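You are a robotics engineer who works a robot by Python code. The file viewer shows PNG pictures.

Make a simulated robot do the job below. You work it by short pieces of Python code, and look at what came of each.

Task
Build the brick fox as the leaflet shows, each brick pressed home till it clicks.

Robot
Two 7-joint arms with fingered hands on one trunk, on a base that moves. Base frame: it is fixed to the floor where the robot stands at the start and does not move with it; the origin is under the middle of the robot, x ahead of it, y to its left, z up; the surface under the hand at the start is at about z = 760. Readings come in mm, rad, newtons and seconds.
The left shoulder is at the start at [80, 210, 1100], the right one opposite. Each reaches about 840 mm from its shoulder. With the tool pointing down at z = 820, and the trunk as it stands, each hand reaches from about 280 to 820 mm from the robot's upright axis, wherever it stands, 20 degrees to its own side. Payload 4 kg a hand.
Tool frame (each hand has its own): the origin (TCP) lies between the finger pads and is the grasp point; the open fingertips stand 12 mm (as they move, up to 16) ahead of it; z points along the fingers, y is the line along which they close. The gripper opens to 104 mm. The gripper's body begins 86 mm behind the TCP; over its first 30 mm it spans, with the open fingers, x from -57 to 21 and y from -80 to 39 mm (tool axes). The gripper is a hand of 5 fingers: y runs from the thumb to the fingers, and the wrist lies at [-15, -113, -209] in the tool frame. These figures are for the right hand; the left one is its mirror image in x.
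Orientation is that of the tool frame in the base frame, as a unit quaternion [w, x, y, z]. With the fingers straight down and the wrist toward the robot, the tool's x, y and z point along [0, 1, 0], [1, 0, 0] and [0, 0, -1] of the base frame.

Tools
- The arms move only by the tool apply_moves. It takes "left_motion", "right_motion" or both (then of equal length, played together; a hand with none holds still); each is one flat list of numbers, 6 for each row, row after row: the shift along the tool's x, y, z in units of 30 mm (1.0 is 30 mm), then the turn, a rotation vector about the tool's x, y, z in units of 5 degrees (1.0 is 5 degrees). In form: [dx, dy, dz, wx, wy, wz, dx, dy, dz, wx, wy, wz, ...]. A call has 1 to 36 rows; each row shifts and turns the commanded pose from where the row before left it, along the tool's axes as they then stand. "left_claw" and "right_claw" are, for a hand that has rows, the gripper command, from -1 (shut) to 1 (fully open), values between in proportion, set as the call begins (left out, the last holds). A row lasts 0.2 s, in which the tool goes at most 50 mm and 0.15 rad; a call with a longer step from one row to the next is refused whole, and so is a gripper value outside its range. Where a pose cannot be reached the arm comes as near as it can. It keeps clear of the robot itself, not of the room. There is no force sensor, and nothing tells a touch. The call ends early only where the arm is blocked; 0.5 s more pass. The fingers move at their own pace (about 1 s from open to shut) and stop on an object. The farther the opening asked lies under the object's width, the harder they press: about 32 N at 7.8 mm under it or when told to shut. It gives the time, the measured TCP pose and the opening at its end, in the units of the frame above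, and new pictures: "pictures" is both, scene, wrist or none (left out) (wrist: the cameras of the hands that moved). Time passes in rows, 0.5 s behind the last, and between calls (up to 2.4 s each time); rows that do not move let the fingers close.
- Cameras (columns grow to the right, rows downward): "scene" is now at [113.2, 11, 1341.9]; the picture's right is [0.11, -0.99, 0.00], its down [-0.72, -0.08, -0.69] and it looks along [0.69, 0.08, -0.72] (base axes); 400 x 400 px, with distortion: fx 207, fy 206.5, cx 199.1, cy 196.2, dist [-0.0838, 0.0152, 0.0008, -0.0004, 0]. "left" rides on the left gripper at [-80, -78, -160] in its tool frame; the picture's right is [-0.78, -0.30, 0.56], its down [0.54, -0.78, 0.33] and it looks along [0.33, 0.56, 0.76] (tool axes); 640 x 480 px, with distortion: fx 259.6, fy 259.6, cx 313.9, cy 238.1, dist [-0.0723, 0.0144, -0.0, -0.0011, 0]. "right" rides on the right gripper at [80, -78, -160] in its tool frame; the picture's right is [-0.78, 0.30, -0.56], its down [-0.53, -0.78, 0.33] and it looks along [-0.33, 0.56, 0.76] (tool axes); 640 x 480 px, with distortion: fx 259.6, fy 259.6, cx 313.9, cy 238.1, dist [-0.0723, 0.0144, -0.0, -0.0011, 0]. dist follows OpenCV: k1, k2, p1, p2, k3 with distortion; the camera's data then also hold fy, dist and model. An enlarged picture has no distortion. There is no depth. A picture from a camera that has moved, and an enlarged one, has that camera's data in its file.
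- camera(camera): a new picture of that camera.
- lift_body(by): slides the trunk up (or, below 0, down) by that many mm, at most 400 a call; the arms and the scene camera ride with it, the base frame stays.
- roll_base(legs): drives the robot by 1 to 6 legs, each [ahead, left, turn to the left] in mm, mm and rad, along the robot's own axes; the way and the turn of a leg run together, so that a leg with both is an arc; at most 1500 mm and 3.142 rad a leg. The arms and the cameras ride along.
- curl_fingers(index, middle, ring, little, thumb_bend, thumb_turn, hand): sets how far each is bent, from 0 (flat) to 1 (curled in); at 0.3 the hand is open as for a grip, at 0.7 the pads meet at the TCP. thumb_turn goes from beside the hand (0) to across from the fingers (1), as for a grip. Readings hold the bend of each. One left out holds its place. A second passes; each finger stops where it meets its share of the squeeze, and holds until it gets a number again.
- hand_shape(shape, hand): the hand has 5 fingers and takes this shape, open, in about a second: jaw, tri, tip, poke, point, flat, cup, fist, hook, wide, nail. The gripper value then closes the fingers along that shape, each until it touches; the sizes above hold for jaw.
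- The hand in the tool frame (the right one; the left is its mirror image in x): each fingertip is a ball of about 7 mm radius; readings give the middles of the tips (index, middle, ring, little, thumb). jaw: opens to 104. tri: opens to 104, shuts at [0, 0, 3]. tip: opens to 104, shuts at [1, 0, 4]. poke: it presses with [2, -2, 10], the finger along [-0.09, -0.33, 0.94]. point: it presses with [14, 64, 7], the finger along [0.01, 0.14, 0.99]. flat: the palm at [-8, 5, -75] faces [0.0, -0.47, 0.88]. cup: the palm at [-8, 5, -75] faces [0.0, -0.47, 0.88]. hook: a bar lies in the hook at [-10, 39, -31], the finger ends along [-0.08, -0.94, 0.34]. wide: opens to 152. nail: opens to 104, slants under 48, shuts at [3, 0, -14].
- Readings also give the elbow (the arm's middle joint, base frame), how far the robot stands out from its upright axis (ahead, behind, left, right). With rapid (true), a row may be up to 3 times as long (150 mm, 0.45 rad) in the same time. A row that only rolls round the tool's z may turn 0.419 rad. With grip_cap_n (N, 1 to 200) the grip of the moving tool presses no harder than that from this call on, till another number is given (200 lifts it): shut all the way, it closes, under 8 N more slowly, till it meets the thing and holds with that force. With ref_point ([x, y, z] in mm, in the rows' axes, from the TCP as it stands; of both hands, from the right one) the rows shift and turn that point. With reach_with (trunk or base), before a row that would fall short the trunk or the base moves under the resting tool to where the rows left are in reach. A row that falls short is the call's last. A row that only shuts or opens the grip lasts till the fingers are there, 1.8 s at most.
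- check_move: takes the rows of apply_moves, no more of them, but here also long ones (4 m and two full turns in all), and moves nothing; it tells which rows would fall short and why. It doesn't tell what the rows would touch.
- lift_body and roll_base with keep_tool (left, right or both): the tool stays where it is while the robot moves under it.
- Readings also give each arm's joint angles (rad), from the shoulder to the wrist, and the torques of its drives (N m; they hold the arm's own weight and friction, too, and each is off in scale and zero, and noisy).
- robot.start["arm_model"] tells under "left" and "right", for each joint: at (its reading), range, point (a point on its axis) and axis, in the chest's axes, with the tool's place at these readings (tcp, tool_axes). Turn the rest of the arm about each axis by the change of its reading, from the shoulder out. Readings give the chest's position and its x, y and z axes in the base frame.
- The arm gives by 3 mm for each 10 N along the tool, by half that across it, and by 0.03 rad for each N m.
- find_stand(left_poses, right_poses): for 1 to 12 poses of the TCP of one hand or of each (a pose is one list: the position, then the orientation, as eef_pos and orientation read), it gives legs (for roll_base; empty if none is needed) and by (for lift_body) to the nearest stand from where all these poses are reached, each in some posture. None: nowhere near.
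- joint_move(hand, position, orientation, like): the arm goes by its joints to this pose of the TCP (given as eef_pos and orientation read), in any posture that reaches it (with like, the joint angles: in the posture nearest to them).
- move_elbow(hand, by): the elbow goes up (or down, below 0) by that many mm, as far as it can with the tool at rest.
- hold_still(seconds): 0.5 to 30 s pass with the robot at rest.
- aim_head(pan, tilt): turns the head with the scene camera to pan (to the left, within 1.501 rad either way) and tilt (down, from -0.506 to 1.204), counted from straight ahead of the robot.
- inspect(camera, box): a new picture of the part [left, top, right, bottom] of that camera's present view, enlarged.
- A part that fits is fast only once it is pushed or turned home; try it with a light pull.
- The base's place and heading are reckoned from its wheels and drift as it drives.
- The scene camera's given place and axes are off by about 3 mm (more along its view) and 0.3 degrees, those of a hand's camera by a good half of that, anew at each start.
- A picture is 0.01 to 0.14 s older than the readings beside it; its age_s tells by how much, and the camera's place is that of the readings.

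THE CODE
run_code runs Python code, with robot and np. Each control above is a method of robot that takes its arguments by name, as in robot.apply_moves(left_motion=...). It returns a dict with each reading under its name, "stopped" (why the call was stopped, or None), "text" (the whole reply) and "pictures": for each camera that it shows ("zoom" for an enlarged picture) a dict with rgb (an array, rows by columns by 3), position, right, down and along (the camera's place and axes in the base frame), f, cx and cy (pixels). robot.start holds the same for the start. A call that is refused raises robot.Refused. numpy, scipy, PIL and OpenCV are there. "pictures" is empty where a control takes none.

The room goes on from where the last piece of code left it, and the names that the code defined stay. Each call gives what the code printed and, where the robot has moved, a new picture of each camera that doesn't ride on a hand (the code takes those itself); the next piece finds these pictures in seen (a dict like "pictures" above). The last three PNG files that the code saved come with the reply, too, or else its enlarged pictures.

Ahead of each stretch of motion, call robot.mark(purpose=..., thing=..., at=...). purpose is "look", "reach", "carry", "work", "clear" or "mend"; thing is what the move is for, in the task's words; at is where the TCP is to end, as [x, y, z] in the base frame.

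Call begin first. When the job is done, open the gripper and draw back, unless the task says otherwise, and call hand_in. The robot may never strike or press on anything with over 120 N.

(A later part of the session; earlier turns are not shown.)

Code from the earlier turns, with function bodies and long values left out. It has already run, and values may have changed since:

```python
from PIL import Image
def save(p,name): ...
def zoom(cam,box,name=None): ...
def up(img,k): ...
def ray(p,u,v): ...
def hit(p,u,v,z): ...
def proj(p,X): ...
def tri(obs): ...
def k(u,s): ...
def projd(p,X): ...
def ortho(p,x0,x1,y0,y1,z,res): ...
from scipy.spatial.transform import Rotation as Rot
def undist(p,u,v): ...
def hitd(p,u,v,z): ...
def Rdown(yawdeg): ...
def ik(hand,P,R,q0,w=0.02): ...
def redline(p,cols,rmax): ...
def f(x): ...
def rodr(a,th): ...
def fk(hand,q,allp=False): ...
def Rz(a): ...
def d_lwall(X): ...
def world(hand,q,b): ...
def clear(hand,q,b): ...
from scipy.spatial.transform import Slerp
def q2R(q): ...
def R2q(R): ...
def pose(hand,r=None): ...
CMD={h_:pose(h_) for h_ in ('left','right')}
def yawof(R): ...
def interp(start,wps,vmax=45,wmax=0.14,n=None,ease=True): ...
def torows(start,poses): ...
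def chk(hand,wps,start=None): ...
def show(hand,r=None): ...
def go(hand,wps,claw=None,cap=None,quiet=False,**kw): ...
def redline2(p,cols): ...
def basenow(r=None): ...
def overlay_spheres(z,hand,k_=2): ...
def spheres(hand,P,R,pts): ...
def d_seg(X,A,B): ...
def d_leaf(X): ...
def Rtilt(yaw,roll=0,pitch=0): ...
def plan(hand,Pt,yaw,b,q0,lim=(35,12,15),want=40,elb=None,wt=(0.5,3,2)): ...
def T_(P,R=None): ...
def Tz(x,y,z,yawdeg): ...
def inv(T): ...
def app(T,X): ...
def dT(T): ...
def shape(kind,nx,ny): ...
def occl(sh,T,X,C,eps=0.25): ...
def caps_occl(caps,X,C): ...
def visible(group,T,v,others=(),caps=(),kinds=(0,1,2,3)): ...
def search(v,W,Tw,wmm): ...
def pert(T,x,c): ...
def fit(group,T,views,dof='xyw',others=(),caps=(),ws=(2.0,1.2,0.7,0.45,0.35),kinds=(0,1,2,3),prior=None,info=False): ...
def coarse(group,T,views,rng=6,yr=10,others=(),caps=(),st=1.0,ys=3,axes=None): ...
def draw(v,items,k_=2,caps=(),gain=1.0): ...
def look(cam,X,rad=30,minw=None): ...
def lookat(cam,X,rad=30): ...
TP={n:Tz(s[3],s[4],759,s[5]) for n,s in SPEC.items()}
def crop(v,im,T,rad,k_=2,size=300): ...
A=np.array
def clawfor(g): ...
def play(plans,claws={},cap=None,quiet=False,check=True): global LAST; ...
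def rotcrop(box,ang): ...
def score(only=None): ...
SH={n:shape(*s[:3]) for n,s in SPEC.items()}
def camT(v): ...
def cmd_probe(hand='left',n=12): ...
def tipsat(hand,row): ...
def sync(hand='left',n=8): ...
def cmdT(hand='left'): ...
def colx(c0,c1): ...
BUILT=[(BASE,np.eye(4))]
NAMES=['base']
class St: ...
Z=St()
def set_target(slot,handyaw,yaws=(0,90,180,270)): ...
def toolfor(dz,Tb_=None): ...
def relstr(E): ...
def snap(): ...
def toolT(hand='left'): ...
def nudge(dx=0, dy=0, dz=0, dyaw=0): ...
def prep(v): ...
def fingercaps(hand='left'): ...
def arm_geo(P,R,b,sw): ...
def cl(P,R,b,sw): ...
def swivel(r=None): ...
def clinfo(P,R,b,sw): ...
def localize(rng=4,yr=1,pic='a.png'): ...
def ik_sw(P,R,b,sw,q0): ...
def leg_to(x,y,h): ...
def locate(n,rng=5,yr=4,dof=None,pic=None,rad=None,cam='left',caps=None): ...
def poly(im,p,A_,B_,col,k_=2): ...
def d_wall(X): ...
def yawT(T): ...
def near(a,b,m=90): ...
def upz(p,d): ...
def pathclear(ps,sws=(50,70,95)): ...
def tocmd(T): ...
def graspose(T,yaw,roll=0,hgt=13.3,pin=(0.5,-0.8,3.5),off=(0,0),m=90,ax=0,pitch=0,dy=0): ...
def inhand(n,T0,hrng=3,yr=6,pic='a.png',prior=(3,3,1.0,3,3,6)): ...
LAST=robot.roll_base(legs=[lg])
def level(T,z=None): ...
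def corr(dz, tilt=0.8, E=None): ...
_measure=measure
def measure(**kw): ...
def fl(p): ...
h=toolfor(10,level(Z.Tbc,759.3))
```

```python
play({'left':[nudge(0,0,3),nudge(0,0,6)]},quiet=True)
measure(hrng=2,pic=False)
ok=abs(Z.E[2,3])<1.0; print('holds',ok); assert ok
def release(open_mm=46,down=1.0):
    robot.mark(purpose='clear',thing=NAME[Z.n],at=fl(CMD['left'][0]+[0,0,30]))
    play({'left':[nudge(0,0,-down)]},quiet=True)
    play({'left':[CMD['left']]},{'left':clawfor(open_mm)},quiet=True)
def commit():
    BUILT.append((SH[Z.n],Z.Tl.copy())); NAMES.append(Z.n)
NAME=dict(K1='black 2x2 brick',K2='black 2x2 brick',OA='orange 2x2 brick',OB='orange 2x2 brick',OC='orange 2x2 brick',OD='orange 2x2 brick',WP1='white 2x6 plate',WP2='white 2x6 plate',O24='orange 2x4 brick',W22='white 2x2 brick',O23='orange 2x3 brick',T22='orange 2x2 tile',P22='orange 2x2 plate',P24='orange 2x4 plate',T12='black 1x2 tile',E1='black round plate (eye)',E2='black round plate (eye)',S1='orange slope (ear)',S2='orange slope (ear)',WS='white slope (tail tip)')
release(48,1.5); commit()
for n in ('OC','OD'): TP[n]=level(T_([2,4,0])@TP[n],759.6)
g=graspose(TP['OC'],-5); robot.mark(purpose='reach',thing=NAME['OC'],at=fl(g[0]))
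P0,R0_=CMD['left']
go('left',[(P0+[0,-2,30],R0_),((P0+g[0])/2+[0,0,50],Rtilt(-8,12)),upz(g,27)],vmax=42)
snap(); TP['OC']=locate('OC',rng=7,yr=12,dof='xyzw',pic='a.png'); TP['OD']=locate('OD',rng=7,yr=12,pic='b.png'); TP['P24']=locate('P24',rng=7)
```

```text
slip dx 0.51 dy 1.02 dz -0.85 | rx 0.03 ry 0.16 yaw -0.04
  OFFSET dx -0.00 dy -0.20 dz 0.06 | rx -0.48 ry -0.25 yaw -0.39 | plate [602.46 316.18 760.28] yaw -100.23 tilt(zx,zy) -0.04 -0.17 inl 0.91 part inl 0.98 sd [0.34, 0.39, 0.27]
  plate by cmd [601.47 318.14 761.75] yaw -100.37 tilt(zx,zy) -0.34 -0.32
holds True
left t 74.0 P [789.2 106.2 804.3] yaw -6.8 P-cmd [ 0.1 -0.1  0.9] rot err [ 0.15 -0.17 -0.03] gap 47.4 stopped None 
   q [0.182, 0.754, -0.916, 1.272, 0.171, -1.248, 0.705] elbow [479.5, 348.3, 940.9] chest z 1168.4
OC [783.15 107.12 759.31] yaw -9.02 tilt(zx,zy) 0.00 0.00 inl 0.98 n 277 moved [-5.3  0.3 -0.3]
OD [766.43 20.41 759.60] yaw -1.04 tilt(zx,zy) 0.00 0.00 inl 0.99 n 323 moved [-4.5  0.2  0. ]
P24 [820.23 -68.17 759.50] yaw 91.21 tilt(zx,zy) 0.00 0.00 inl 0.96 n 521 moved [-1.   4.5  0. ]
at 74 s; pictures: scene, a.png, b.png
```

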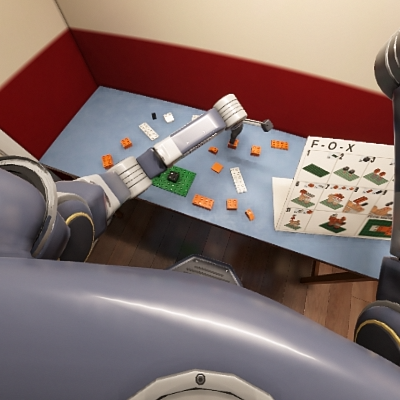

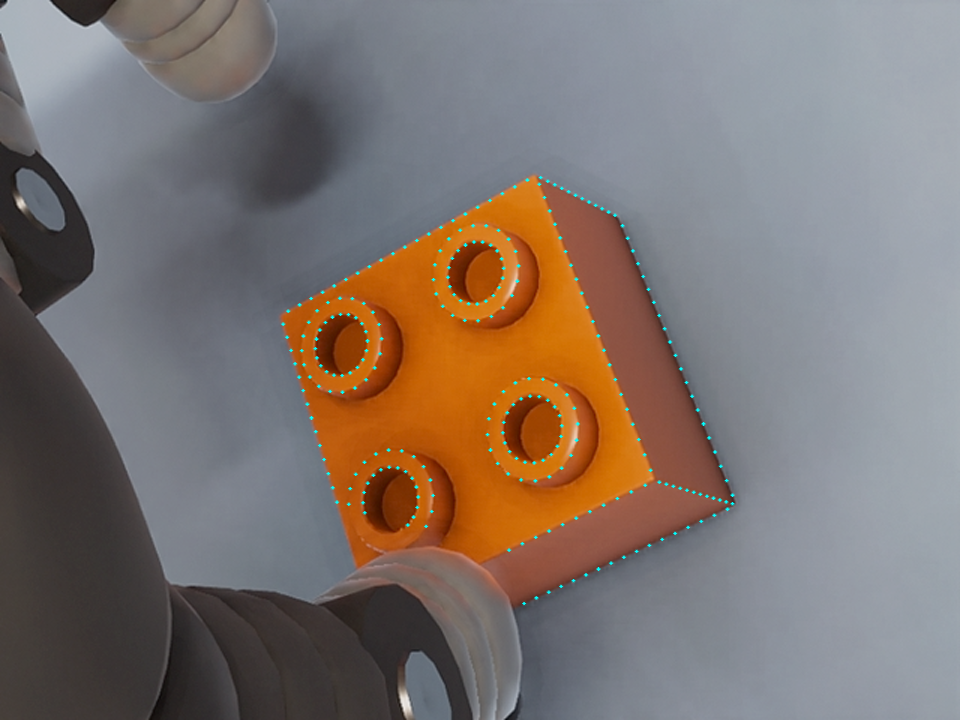

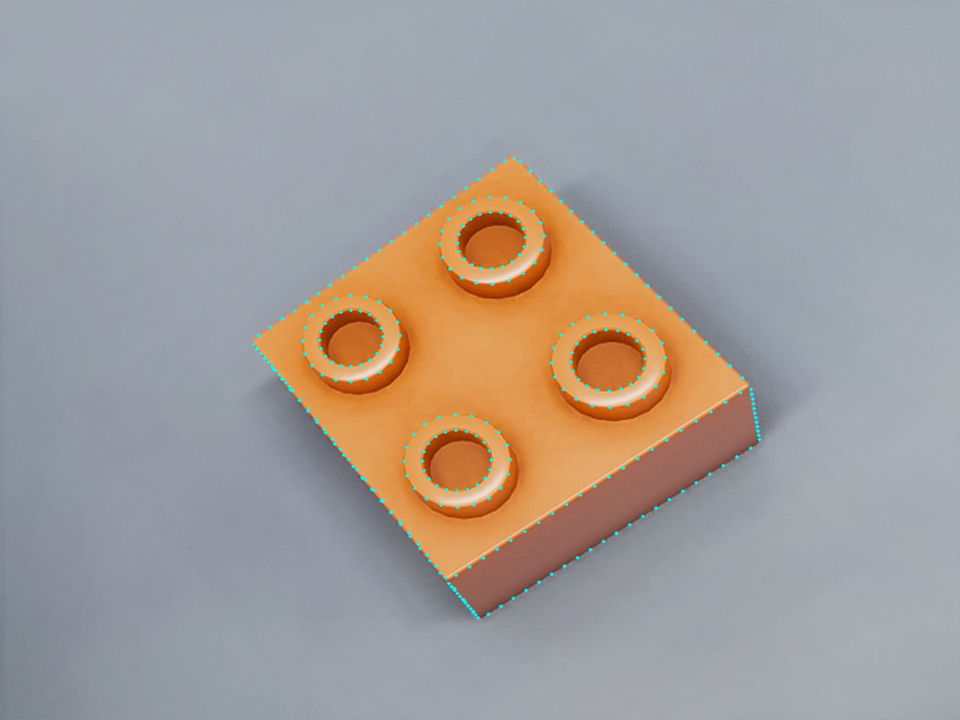

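```python
def d_fox(X):
    d=np.full(len(X),1e9)
    for s,Tl in BUILT:
        x=app(inv(Z.Tb0@Tl),X); e=np.stack([np.abs(x[:,0])-s['a'],np.abs(x[:,1])-s['b'],x[:,2]-s['h']-4],1); d=np.minimum(d,np.linalg.norm(np.maximum(e,0),axis=1))
    return d
def armclear(ps,sws=(0,30,60,90),pr=True):
    b=basenow(); m=[1e9]*4
    for P,R in ps:
        for sw in sws:
            pts,d=arm_geo(P,R,b,sw)
            if pts is None: print('too far',d); return -1
            X,r=spheres('left',P,R,pts); i=np.r_[0:5,13:len(r)]
            m=np.minimum(m,[(d_fox(X[i])-r[i]).min(),(d_leaf(X)-r).min(),(d_wall(X)-r).min(),(d_lwall(X)-r).min()])
    if pr: print('  clear fox/leaflet/wall/left wall',np.round(m))
    return min(m)
def gos(wps,claw=None,vmax=42,need=12,cap=None,**kw):
    ps=interp(CMD['left'],wps,vmax=vmax,**kw); assert armclear(ps)>need; return play({'left':ps},{'left':claw},cap=cap)
def grab(n,g,cap=20,minin=0.7,pic='b.png'):
    T0=tocmd(TP[n]); P0=CMD['left'][0]; d=P0[2]-g[0][2]
    play({'left':[upz(g,d*0.6),upz(g,d*0.18),g]},quiet=True)
    play({'left':[g]},{'left':-1},cap=cap)
    assert inhand(n,T0,pic=pic)>minin
def topz(): return Z.Tb0[2,3]+max(Tl[2,3]+s['h']+4 for s,Tl in BUILT)
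def carry(slot,handyaw=-10,yaws=(0,90,180,270),dz=10,vmax=40,over=None):
    set_target(slot,handyaw,yaws); Tb_=level(Z.Tb0,759.6); h=toolfor(dz,Tb_); P0,R0_=CMD['left']
    robot.mark(purpose='carry',thing=NAME[Z.n]+' to its place on the fox',at=fl(toolfor(0,Tb_)[0]))
    under=P0[2]-app(cmdT(),Z.H[:3,3])[2]; zc=max((topz() if over is None else over)+under+14,h[0][2]+14,P0[2]+38)
    sl=Slerp([0,1],Rot.from_matrix([R0_,h[1]])); d=h[0]-P0; d[2]=0; L=np.linalg.norm(d); e=d/L
    wp=[(P0+e*2+[0,0,30],sl(0.03).as_matrix())]
    far=min(0.5,90/L); p=h[0]-d*far; p[2]=zc+4; wp.append((p,sl(1-far*0.8).as_matrix()))
    p=h[0]-e*6; p[2]=zc; wp+=[(p,h[1]),h]
    gos(wp,vmax=vmax)
Z.Tb0=Tz(601.6,317.8,759.7,-100.1)
g=graspose(tocmd(TP['OC']),-5,hgt=12.5); grab('OC',g)
carry('legR1'); measure()
```

```text
left t 77.2 P [784.3 107.5 777.1] yaw -8.8 P-cmd [0.9 0.6 1.4] rot err [ 0.15 -0.17  0.21] gap 24.7 stopped None 
   q [0.209, 0.717, -0.96, 1.244, 0.171, -1.166, 0.688] elbow [471.9, 357.1, 935.2] chest z 1168.2
  held [782.62 106.44 760.32] yaw -9.49 tilt(zx,zy) -0.15 -0.39 inl 0.99 in tool [-0.2  -3.09 15.68] tips [[0.0, 16.6, 4.2], [7.7, -3.6, -53.1], [-0.1, -23.2, 2.7]]
  clear fox/leaflet/wall/left wall [114.  94.  87. 153.]
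left t 79.8 P [609.8 349.8 810.2] yaw -9.7 P-cmd [-0.5  0.7 -0.7] rot err [-0.14  0.15 -0.22] gap 24.0 stopped None 
   q [1.26, -0.068, -0.829, 2.072, 0.262, -1.459, -0.468] elbow [258.2, 291.5, 870.1] chest z 1168.8
  slip dx 0.04 dy 0.04 dz -0.15 | rx -0.14 ry -0.21 yaw -0.12
  OFFSET dx -0.19 dy -0.14 dz 9.47 | rx 0.20 ry -0.57 yaw -0.36 | plate [603.85 317.62 759.71] yaw -100.06 tilt(zx,zy) 0.15 -0.17 inl 0.8 part inl 0.99 sd [0.24, 0.14, 0.34]
  plate by cmd [601.94 317.85 759.74] yaw -99.85 tilt(zx,zy) -0.09 -0.42
at 80 s; pictures: scene, b.png, a.png
```

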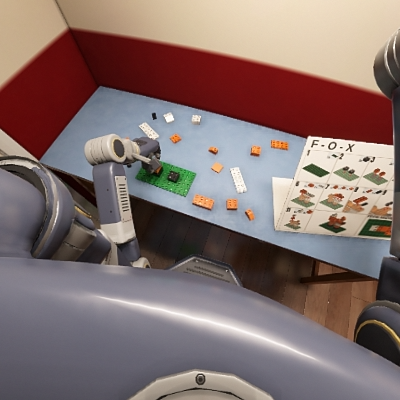

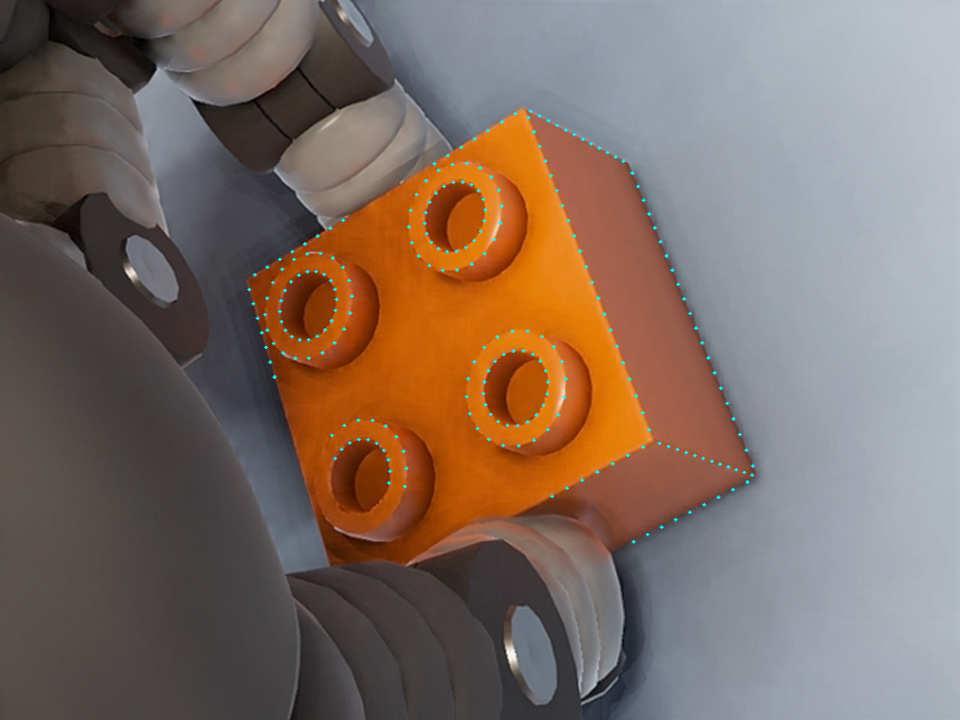

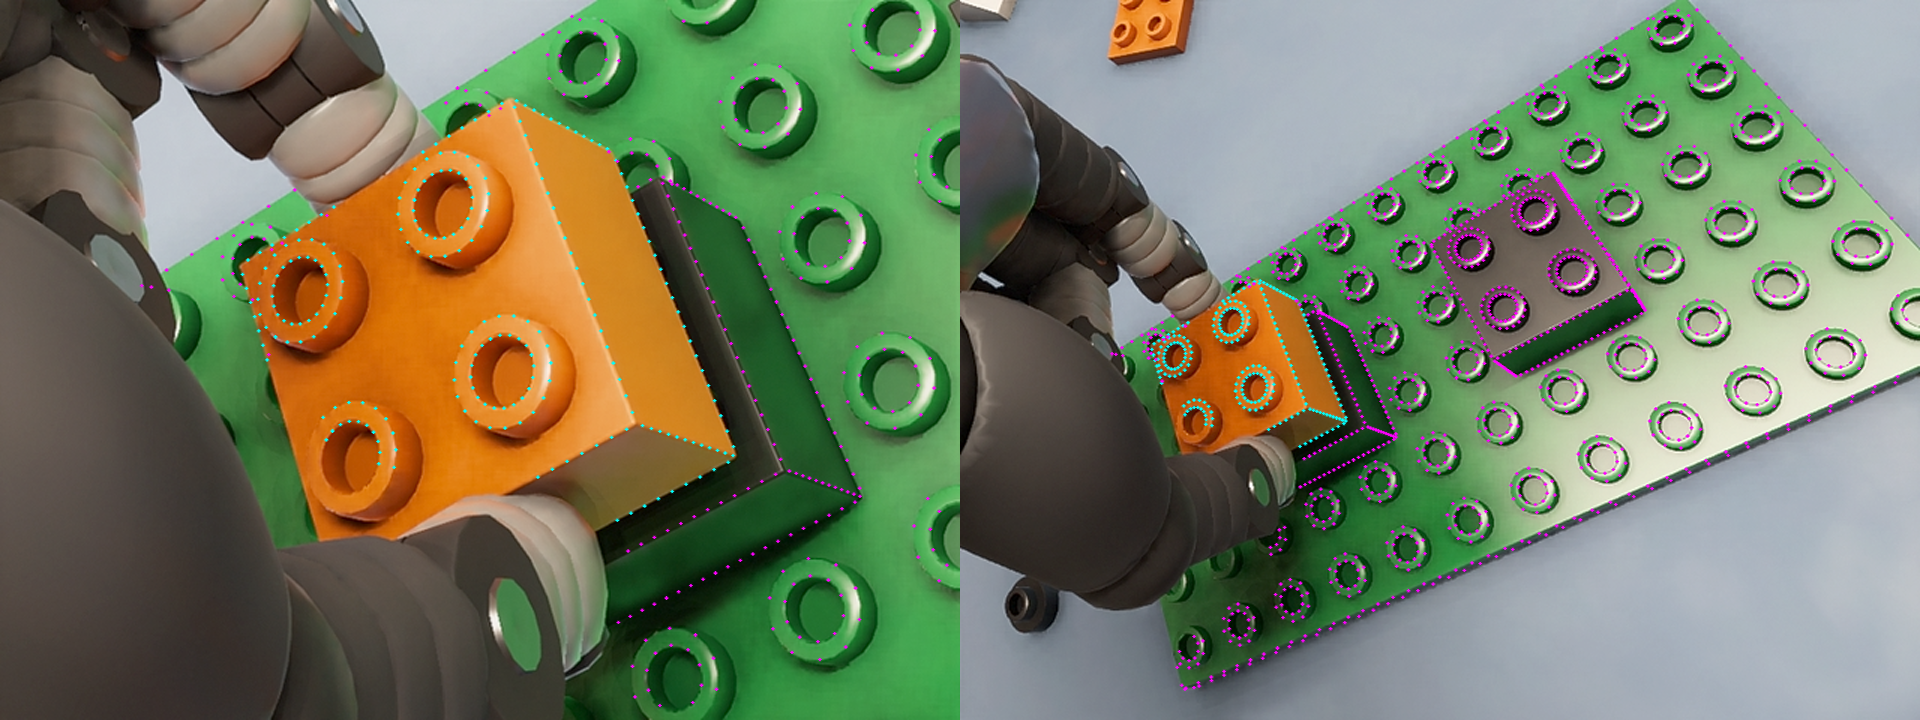

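```python
def touch(to=1.8,**kw):
    robot.mark(purpose='work',thing='press '+NAME[Z.n]+' home',at=fl(corr(0)[0])); Z.zfree=Z.Tbc[2,3]; d=Z.E[2,3]
    play({'left':[corr(max(6.0,d-3)),corr(3.6),corr(to)]},quiet=True); print('touch, torques',LAST['left_joint torques']); E=measure(**kw)
    return np.hypot(E[0,3],E[1,3])<1.1 and E[2,3]<3.9
def press(by=7.5,**kw):
    n=max(2,int(np.ceil(by/2.6))); play({'left':[nudge(0,0,-by*(i+1)/n) for i in range(n)]},quiet=True); print('press, torques',LAST['left_joint torques']); kw.setdefault('hrng',3); E=measure(**kw)
    print('  squeeze of the arm %.1f mm'%(Z.zfree-Z.Tbc[2,3])); return E[2,3]<0.9
def pull(extra=2.0,**kw):
    d=Z.zfree-Z.Tbc[2,3]+extra; play({'left':[nudge(0,0,d*0.5),nudge(0,0,d)]},quiet=True); print('pull'); E=measure(**kw)
    return abs(E[2,3])<0.9
assert touch(pic=False); assert press(pic=False); assert pull()
```

```text
touch, torques [-0.26, 2.35, 1.84, 4.95, 0.22, 0.48, 0.11]
  slip dx 0.03 dy -0.23 dz 0.29 | rx -0.75 ry -0.10 yaw -0.21
  OFFSET dx -0.03 dy -0.14 dz 3.27 | rx 0.10 ry -0.77 yaw -0.12 | plate [601.84 317.51 760.71] yaw -99.98 tilt(zx,zy) 0.06 -0.11 inl 0.79 part inl 0.99 sd [0.25, 0.15, 0.34]
  plate by cmd [602.00 317.47 758.61] yaw -99.94 tilt(zx,zy) -0.10 -0.32
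press, torques [-0.67, 0.66, 1.57, 2.32, -0.16, -0.13, 0.08]
  slip dx -0.03 dy 0.17 dz 0.68 | rx 0.10 ry -0.11 yaw -0.28
  OFFSET dx -0.04 dy -0.03 dz -0.01 | rx 0.43 ry -0.58 yaw -0.31 | plate [601.11 318.33 759.49] yaw -100.01 tilt(zx,zy) 0.16 -0.22 inl 0.81 part inl 0.98 sd [0.24, 0.15, 0.34]
  plate by cmd [601.74 317.63 755.11] yaw -100.03 tilt(zx,zy) 0.12 -0.27
  squeeze of the arm 4.6 mm
pull
  slip dx 0.16 dy -0.08 dz -0.92 | rx 0.22 ry 0.14 yaw 1.56
  OFFSET dx 0.12 dy 0.14 dz 0.32 | rx -0.62 ry -0.45 yaw 0.22 | plate [602.11 318.77 759.77] yaw -99.01 tilt(zx,zy) -0.54 -0.08 inl 0.55 part inl 0.99 sd [0.25, 0.15, 0.34]
  plate by cmd [602.73 317.59 760.45] yaw -99.00 tilt(zx,zy) -0.77 -0.21
at 82 s; pictures: scene, a.png
```

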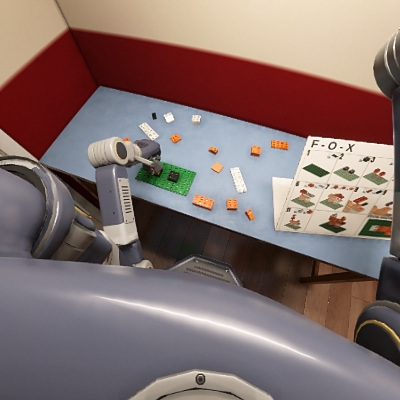

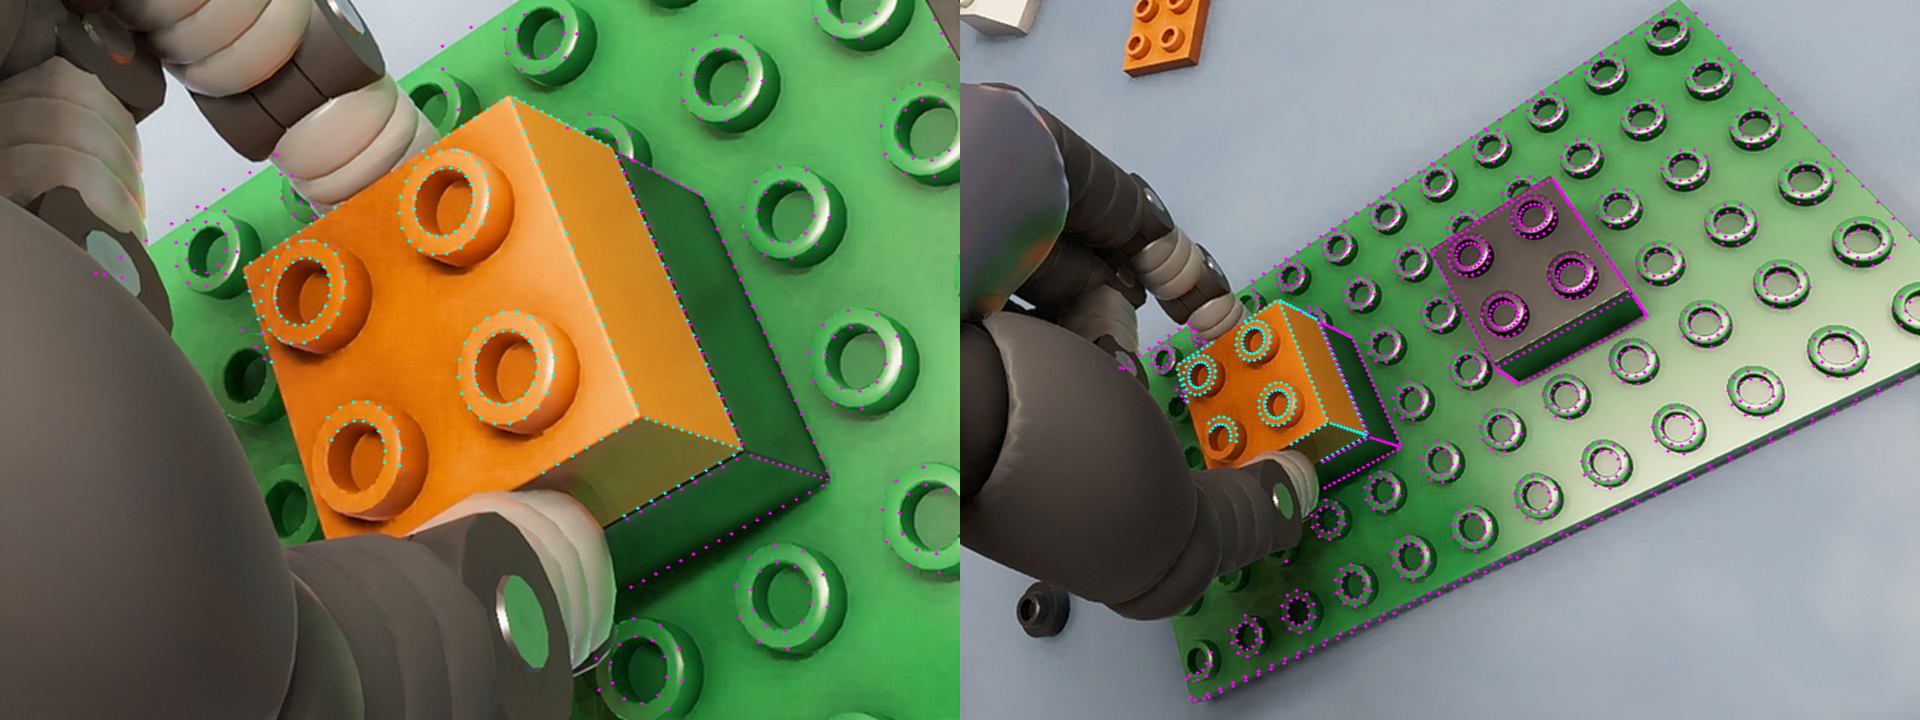

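```python
def fitbuilt(views,oth,caps,rng=3):
    best=None
    for yr,rg in ((0,rng),(2.4,max(rng,4))):
        T=coarse(BUILT,Z.Tb0,[views[0]],rng=rg,yr=yr,ys=0.6,others=oth,caps=caps,st=0.75)
        T=fit(BUILT,T,views,'xyzuvw',others=oth,caps=caps,prior=(5,5,5,0.5,0.5,2),ws=(1.2,1.0,0.8,0.6,0.45,0.35,0.3,0.3))
        if best is None or fit.q['inl']>best[1]['inl']: best=(T,fit.q)
        if best[1]['inl']>0.74: break
    return best
def measure(held=True,rng=3,hrng=2,pic=True,hprior=(3,3,1.5,3,3,5),Tp=None,gain=1.3,hyr=3,hdof=None):
    Z.cmdm=CMD['left']; tT=snap(); caps=fingercaps(); sh=SH[Z.n]; Th=tT@Z.H if Tp is None else Tp
    v1=lookat('left',Th[:3,3]+[0,0,sh['h']/2],max(30,sh['a']+8))
    top=max(Tl[2,3]+s['h'] for s,Tl in BUILT); v2=lookat('left',Z.Tb0[:3,3]+[0,0,top*0.5],85)
    Tb_,qb=fitbuilt([v2,v1],[(sh,Th)],caps,rng)
    ob=[(s,Tb_@Tl) for s,Tl in BUILT]
    if Tp is not None: Th=Tb_@inv(Z.Tb0)@Tp
    if hrng: Th=coarse(sh,Th,[v1],rng=hrng,yr=0 if sh['kind']=='round' else hyr,ys=1.5,others=ob,caps=caps,st=0.5)
    Th=fit(sh,Th,[v1],hdof or ('xyzuv' if sh['kind']=='round' else 'xyzuvw'),others=ob,caps=caps,prior=hprior,ws=(1.0,0.8,0.6,0.4,0.3,0.3)); qh=fit.q
    Z.Tb=Tb_; Z.Th=Th; Z.v=(v1,v2); Hn=inv(tT)@Th; Z.q=(qb['inl'],qh['inl'])
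    sl=relstr(inv(Z.H)@Hn)
    if held: Z.H=Hn
    E=inv(Tb_@T_(Z.Tl[:3,3]))@Th@inv(T_([0,0,0],Z.Tl[:3,:3])); Z.E=E; Z.Tbc=cmdT()@inv(tT)@Tb_
    print('  OFFSET',relstr(E),' inl',Z.q,'sd',qh['sd'][:3]); print('     slip',sl if held else '-','| plate by cmd',dT(Z.Tbc))
    if qb['inl']>0.65: Z.Tb0=level(Z.Tbc,759.7)
    if pic: Image.fromarray(np.hstack([draw(v_,[(sh,Th),(BUILT,Tb_)],k_=1.25,caps=caps,gain=gain) for v_ in (v1,v2)])).save('a.png' if pic is True else pic)
    return E
def reach(n,g,claw=None,hov=27,first=None,vmax=44):
    robot.mark(purpose='reach',thing=NAME[n],at=fl(g[0])); P0,R0_=CMD['left']; zc=max(topz()+26,P0[2]+22) if first is None else first
    sl=Slerp([0,1],Rot.from_matrix([R0_,g[1]])); d=g[0]-P0; d[2]=0; L=np.linalg.norm(d); e=d/L
    p1=P0+e*1.5; p1[2]=zc; far=min(0.5,80/L); p2=P0+d*far; p2[2]=zc+4; p3=g[0]-e*10+[0,0,hov+14]
    gos([(p1,R0_),(p2,sl(far).as_matrix()),(p3,sl(0.97).as_matrix()),upz(g,hov)],claw=claw,vmax=vmax); snap()
measure(pic=False); release(48,1.5); commit()
g=graspose(TP['OD'],-5,hgt=12.5,pin=(0.3,-1.5,3.5)); reach('OD',g)
TP['OD']=locate('OD',rng=4,dof='xyzw')
g=graspose(tocmd(TP['OD']),-5,hgt=12.5,pin=(0.3,-1.5,3.5)); grab('OD',g,pic=None)
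carry('legF1'); measure(pic=False); assert min(Z.q)>0.7
assert touch(pic=False); assert press(pic=False); assert pull(1.5)
```

```text
OFFSET dx -0.01 dy -0.05 dz 0.08 | rx 0.37 ry -0.50 yaw -0.29  inl (0.79, 1.0) sd [0.24, 0.15, 0.34]
     slip dx 0.02 dy -0.01 dz -0.04 | rx -0.02 ry -0.01 yaw -0.01 | plate by cmd [602.75 317.45 760.64] yaw -98.50 tilt(zx,zy) 0.19 -0.39
  clear fox/leaflet/wall/left wall [105.  23.  89. 152.]
left t 87.3 P [768.6  19.5 803.8] yaw -1.1 P-cmd [ 0.7 -0.6  1.2] rot err [ 0.    0.16 -0.1 ] gap 47.7 stopped None 
   q [-0.096, 0.848, -0.918, 1.115, 0.105, -1.323, 1.009] elbow [499.4, 292.2, 964.2] chest z 1169.8
OD [765.49 20.74 759.17] yaw -1.13 tilt(zx,zy) 0.00 0.00 inl 0.98 n 296 moved [-0.9  0.3 -0.4]
left t 90.0 P [767.1  21.1 776.1] yaw -1.1 P-cmd [ 0.  -0.1  1.2] rot err [ 0.    0.16 -0.06] gap 29.5 stopped None 
   q [-0.091, 0.824, -0.956, 1.066, 0.096, -1.253, 1.042] elbow [495.9, 296.6, 956.2] chest z 1169.5
  held [765.97 23.97 757.56] yaw 5.88 tilt(zx,zy) 1.58 -1.89 inl 0.61 in tool [ 4.2  -0.97 15.98] tips [[-16.7, 15.5, 4.5], [8.8, -3.5, -53.8], [7.4, -17.9, 1.5]]
Traceback (most recent call last):
  File "code61", line 34, in <module>
    g=graspose(tocmd(TP['OD']),-5,hgt=12.5,pin=(0.3,-1.5,3.5)); grab('OD',g,pic=None)
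                                                                ~~~~^^^^^^^^^^^^^^^^^
  File "code59", line 22, in grab
    assert inhand(n,T0,pic=pic)>minin
           ^^^^^^^^^^^^^^^^^^^^^^^^^^
AssertionError
at 90 s; pictures: scene, 358_zoom.png, 366_zoom.png, 372_zoom.png
```

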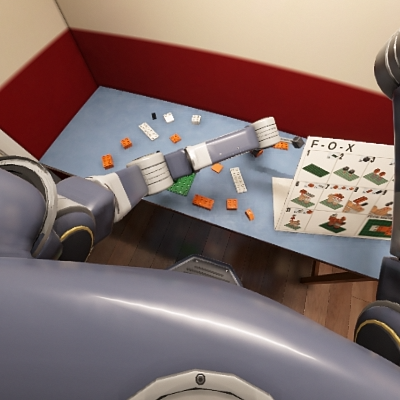

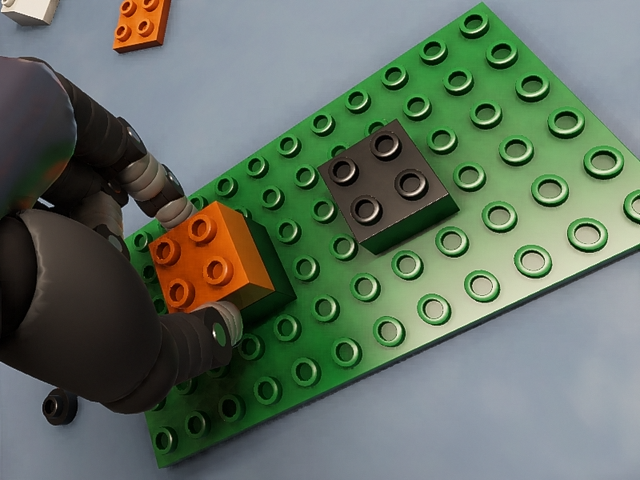

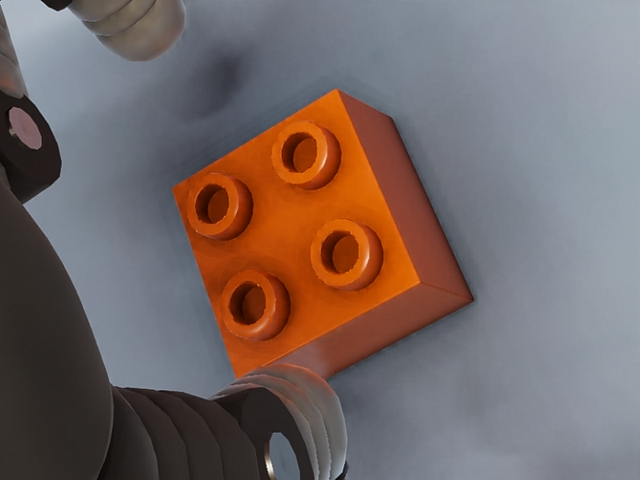

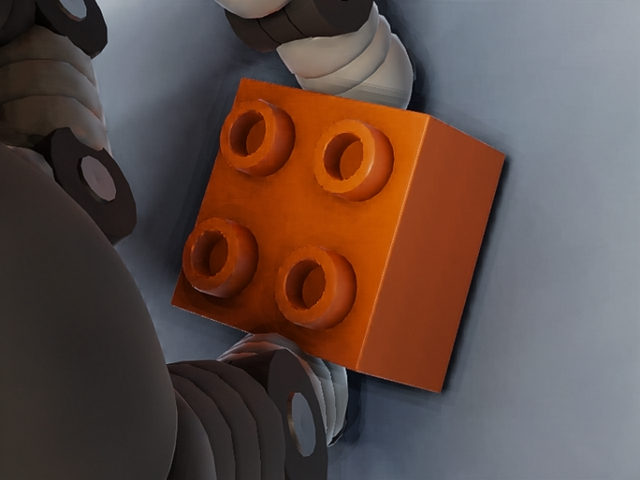

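```python
robot.mark(purpose='mend',thing='orange 2x2 brick twisted in the pinch',at=fl(CMD['left'][0]))
play({'left':[CMD['left']]*2},{'left':-1},cap=8)
print(LAST['left_fingertips'])
T0=tocmd(TP['OD'])
inhand('OD',T0,hrng=5,yr=42,pic='a.png')
```

```text
left t 90.9 P [767.1  21.  776.2] yaw -1.1 P-cmd [ 0.  -0.2  1.3] rot err [ 0.    0.16 -0.06] gap 25.3 stopped None 
   q [-0.091, 0.824, -0.956, 1.066, 0.096, -1.253, 1.042] elbow [495.9, 296.6, 956.2] chest z 1169.5
[[-0.4, 18.8, 3.7], [9.3, -1.4, -59.4], [24.7, -4.9, -64.6], [36.7, -5.9, -70.8], [-4.4, -21.7, 2.9]]
  held [765.18 17.32 759.13] yaw 7.20 tilt(zx,zy) -0.44 1.52 inl 0.98 in tool [-2.35 -1.67 14.51] tips [[-0.4, 18.8, 3.7], [9.3, -1.4, -59.4], [-4.4, -21.7, 2.9]]
at 91 s; pictures: scene, a.png
```

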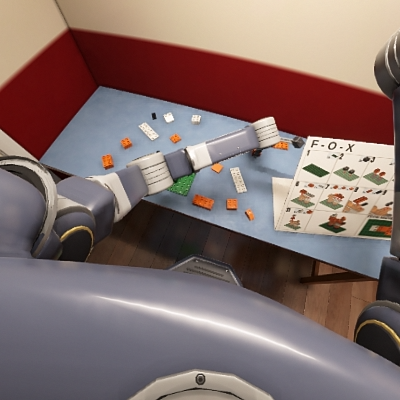

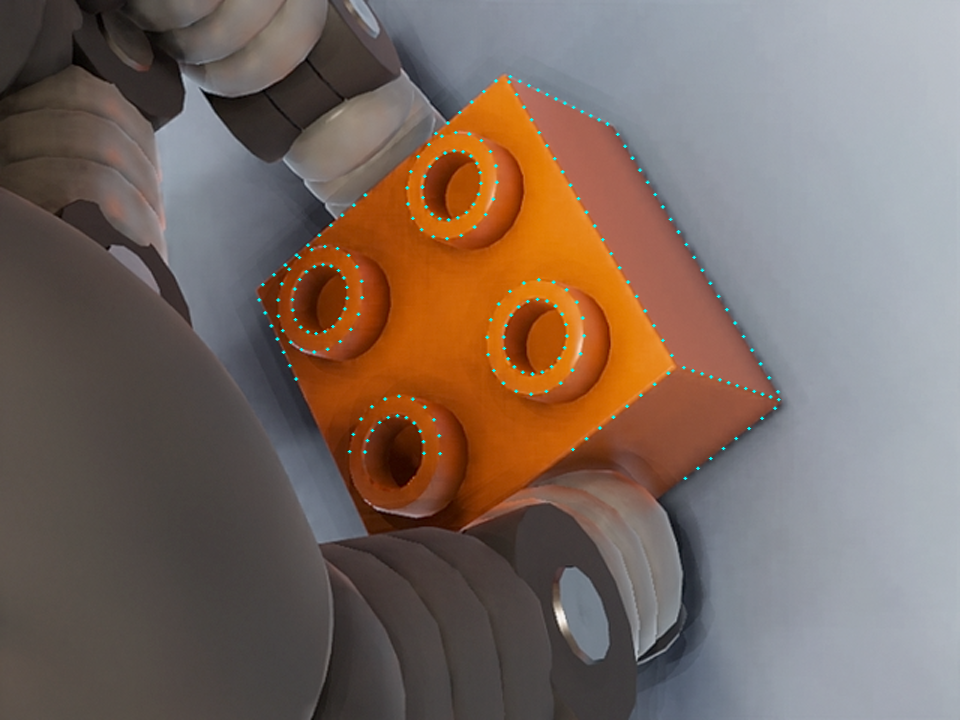

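```python
carry('legF1'); measure(hrng=3,hyr=12); print(LAST['left_fingertips'])
```

```text
clear fox/leaflet/wall/left wall [105.  20.  91. 158.]
left t 93.8 P [600.9 288.7 810.5] yaw -16.8 P-cmd [0.6 1.5 0.8] rot err [-0.16  0.28  0.02] gap 25.4 stopped None 
   q [1.239, -0.182, -0.984, 2.117, 0.127, -1.445, -0.49] elbow [240.8, 266.6, 876.8] chest z 1169.6
  OFFSET dx -3.64 dy -0.18 dz 10.35 | rx -1.24 ry 0.07 yaw -9.39  inl (0.83, 0.99) sd [0.26, 0.13, 0.34]
     slip dx -0.34 dy 2.81 dz -0.22 | rx 0.62 ry 0.88 yaw -9.52 | plate by cmd [602.83 316.92 759.29] yaw -98.63 tilt(zx,zy) -0.47 -0.46
[[-0.4, 18.8, 3.7], [9.3, -1.4, -59.4], [25.0, -3.8, -66.1], [37.1, -6.2, -71.9], [1.9, -23.0, 2.5]]
at 94 s; pictures: scene, a.png
```

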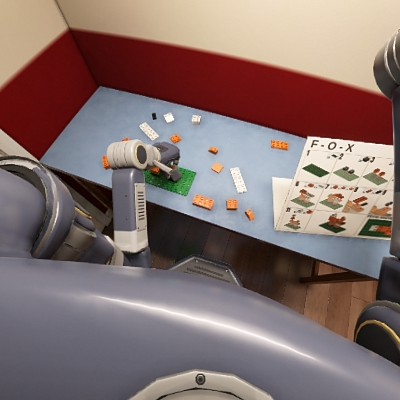

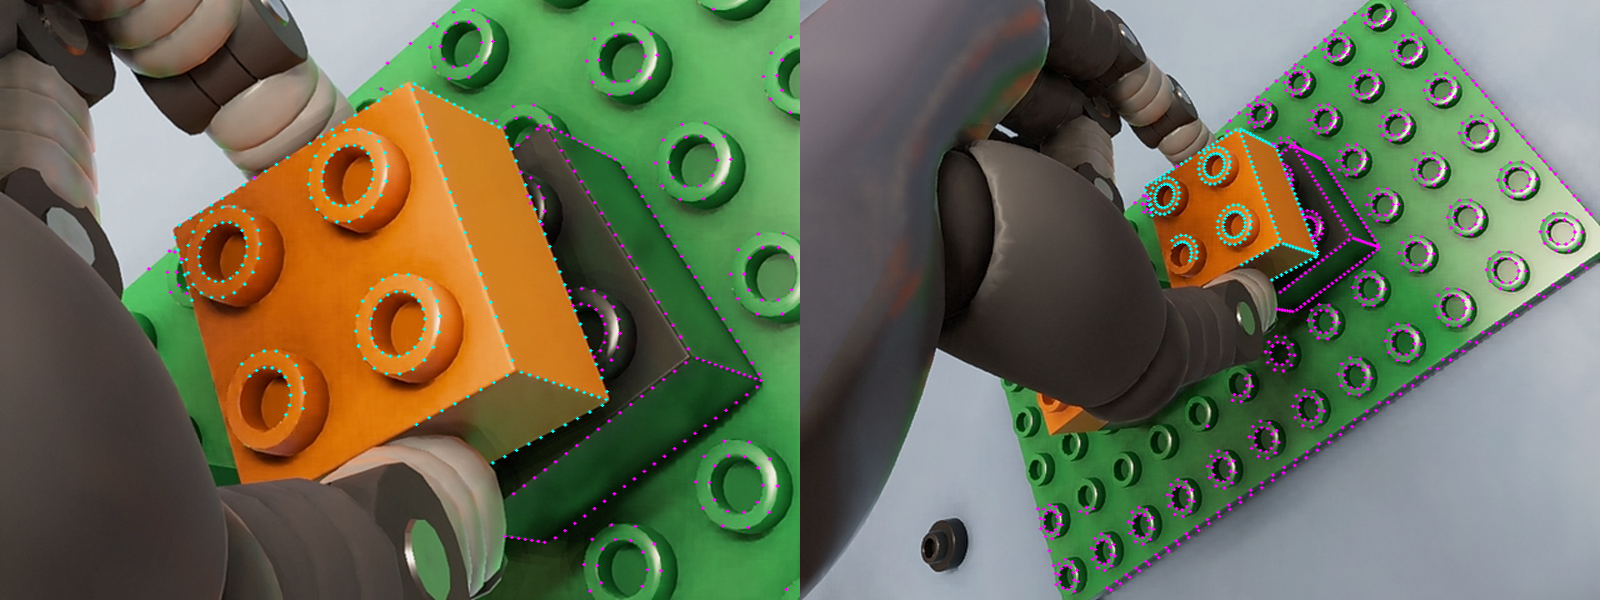

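```python
play({'left':interp(CMD['left'],[corr(6.3)],n=2)},quiet=True); E=measure(hrng=3,hyr=6,pic=False); print(LAST['left_fingertips'])
assert np.hypot(E[0,3],E[1,3])<1.5 and abs(yawT(E))<2
assert touch()
```

```text
OFFSET dx 0.86 dy 0.46 dz 6.33 | rx -0.19 ry -0.19 yaw 1.02  inl (0.85, 0.98) sd [0.25, 0.16, 0.34]
     slip dx 0.09 dy -0.43 dz 0.04 | rx -0.28 ry 0.12 yaw 1.17 | plate by cmd [602.25 317.38 759.33] yaw -98.47 tilt(zx,zy) -0.20 -0.47
[[-0.4, 18.8, 3.7], [9.3, -1.4, -59.4], [25.0, -3.8, -66.1], [37.1, -6.2, -71.9], [0.2, -23.4, 2.8]]
touch, torques [-1.28, -0.13, 0.28, 4.78, 0.38, 0.67, 0.23]
  OFFSET dx -0.04 dy 0.11 dz 3.35 | rx -0.09 ry -0.11 yaw -0.21  inl (0.85, 0.99) sd [0.25, 0.16, 0.33]
     slip dx -0.31 dy 0.04 dz 0.41 | rx -0.15 ry 0.35 yaw -0.23 | plate by cmd [601.69 317.40 758.13] yaw -98.50 tilt(zx,zy) 0.10 -0.44
at 96 s; pictures: scene, a.png
```

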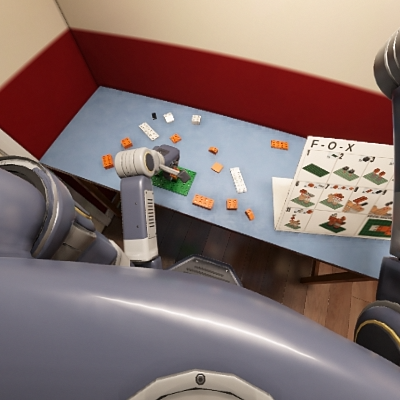

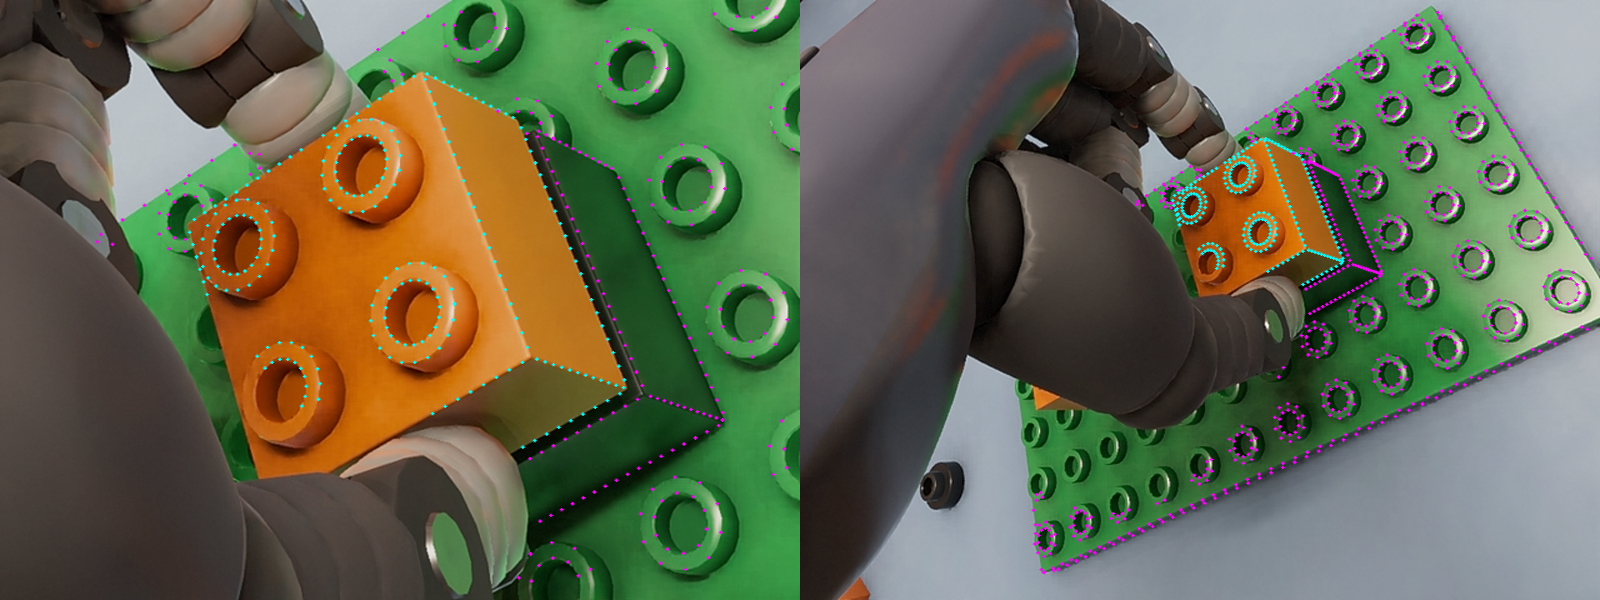

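```python
def press(by=7.5,cap=18,**kw):
    n=max(2,int(np.ceil(by/2.6))); play({'left':[nudge(0,0,-by*(i+1)/n) for i in range(n)]},{'left':-1} if cap else {},cap=cap,quiet=True); print('press, torques',LAST['left_joint torques']); kw.setdefault('hrng',3); E=measure(**kw)
    print('  squeeze of the arm %.1f mm'%(Z.zfree-Z.Tbc[2,3])); return E[2,3]<0.9
def pull(extra=1.5,cap=8,**kw):
    d=Z.zfree-Z.Tbc[2,3]+extra; play({'left':[nudge(0,0,d*0.5),nudge(0,0,d)]},{'left':-1},cap=cap,quiet=True); print('pull'); E=measure(**kw)
    return abs(E[2,3])<0.9
assert press(pic=False); assert pull(2.0)
```

```text
press, torques [-1.48, -1.29, 1.09, 2.45, 0.21, 0.01, 0.09]
  OFFSET dx -0.11 dy 0.16 dz -0.08 | rx -0.01 ry 0.02 yaw -0.17  inl (0.84, 0.98) sd [0.26, 0.16, 0.34]
     slip dx 0.35 dy 0.38 dz 0.76 | rx 0.03 ry -0.16 yaw 0.02 | plate by cmd [602.07 317.59 754.78] yaw -98.51 tilt(zx,zy) 0.04 -0.33
  squeeze of the arm 4.5 mm
pull
  OFFSET dx 0.02 dy -0.05 dz 0.13 | rx 0.09 ry 0.13 yaw -0.08  inl (0.86, 0.98) sd [0.27, 0.16, 0.35]
     slip dx -0.47 dy -0.59 dz -0.86 | rx -0.14 ry -0.39 yaw -0.28 | plate by cmd [602.06 317.01 760.11] yaw -98.88 tilt(zx,zy) -0.20 -0.03
at 97 s; pictures: scene, a.png
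```

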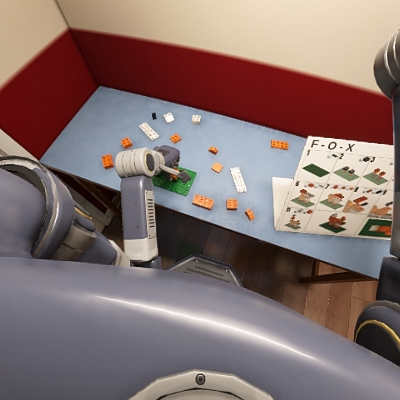

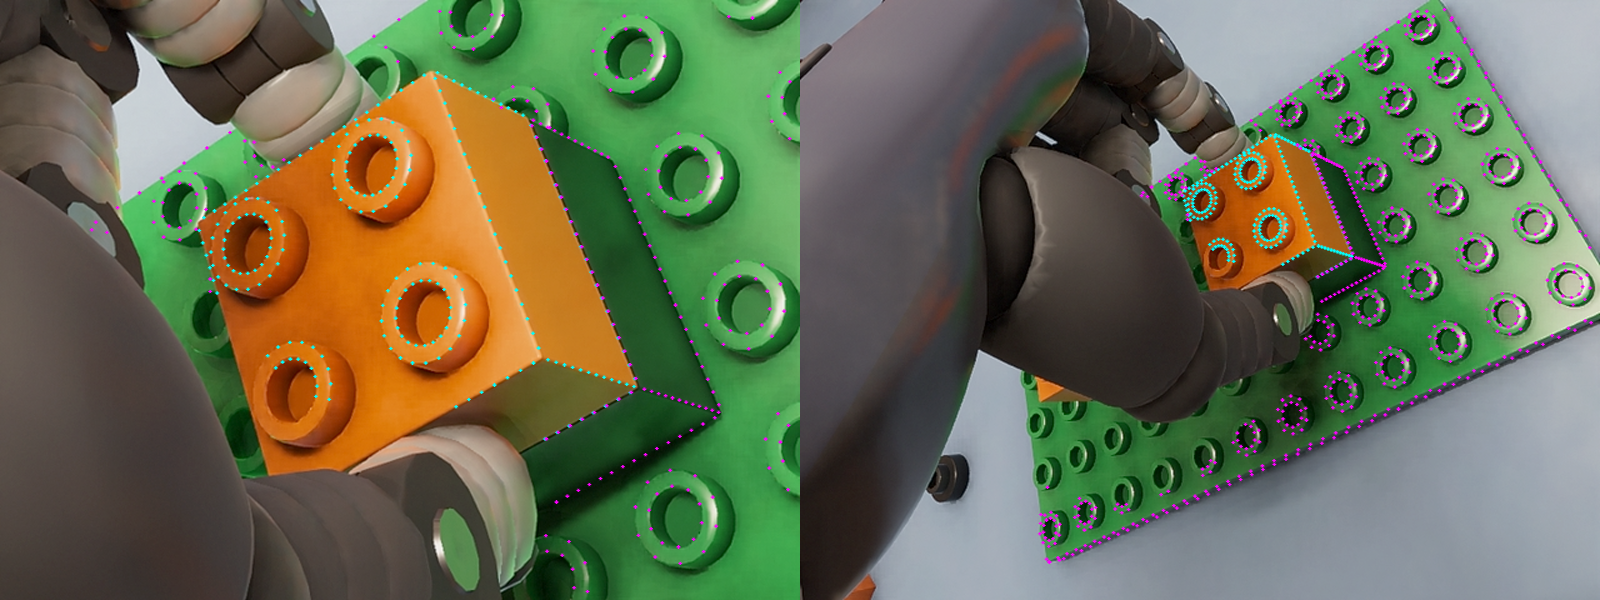

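```python
release(48,1.2); commit()
P0,R0_=CMD['left']; go('left',[(P0+[2,3,32],R0_)],vmax=25,quiet=True)
TP['WP1']=level(T_([-1,1.5,0])@TP['WP1'],759.6)
robot.mark(purpose='reach',thing=NAME['WP1'],at=fl(TP['WP1'][:3,3]+[0,0,4]))
LAST=robot.hand_shape(shape='nail',hand='left'); print(LAST['left_fingertips'],LAST['left_finger_gap'])
g=graspose(TP['WP1'],-37,hgt=8,pin=(0,0,0),m=180,ax=90)
gos([((P0+g[0])/2+[0,0,55],Rdown(-25)),upz(g,30)],claw=clawfor(42))
print(LAST['left_fingertips'],LAST['left_finger_gap'],LAST['left_bend'])
snap(); TP['WP1']=locate('WP1',rng=4,dof='xyzw',pic='a.png',rad=55); 
v=lookat('left',app(toolT(),[0,0,0]),38); Image.fromarray(up(v['rgb'],1.5)).save('b.png')
z=look('scene',CMD['left'][0],50); Image.fromarray(up(z['rgb'],2)).save('c.png')
```

```text
[[-0.9, 54.2, 3.2], [7.8, -3.6, -47.5], [25.0, -7.0, -55.3], [36.5, -9.1, -61.7], [-0.6, -58.5, 2.3]] 95.0
  clear fox/leaflet/wall/left wall [124. 286. 122. 154.]
left t 104.8 P [781.3 442.1 795. ] yaw -37.4 P-cmd [-0.7  0.7 -2.6] rot err [-0.25  0.26 -0.05] gap 42.9 stopped None 
   q [0.981, 0.815, -0.843, 1.098, 1.059, -1.246, -0.855] elbow [401.8, 488.8, 953.1] chest z 1169.3
[[-0.4, 28.0, -13.3], [7.8, -3.6, -47.5], [25.0, -7.0, -55.3], [36.5, -9.1, -61.7], [-1.3, -28.8, -14.7]] 42.9 [0.63, 0.93, 0.95, 0.96, 0.41, 1.0]
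WP1 [784.25 438.78 760.56] yaw 52.41 tilt(zx,zy) 0.00 0.00 inl 0.95 n 567 moved [ 2.3 -2.6  1. ]
at 105 s; pictures: scene, a.png, b.png, c.png
```

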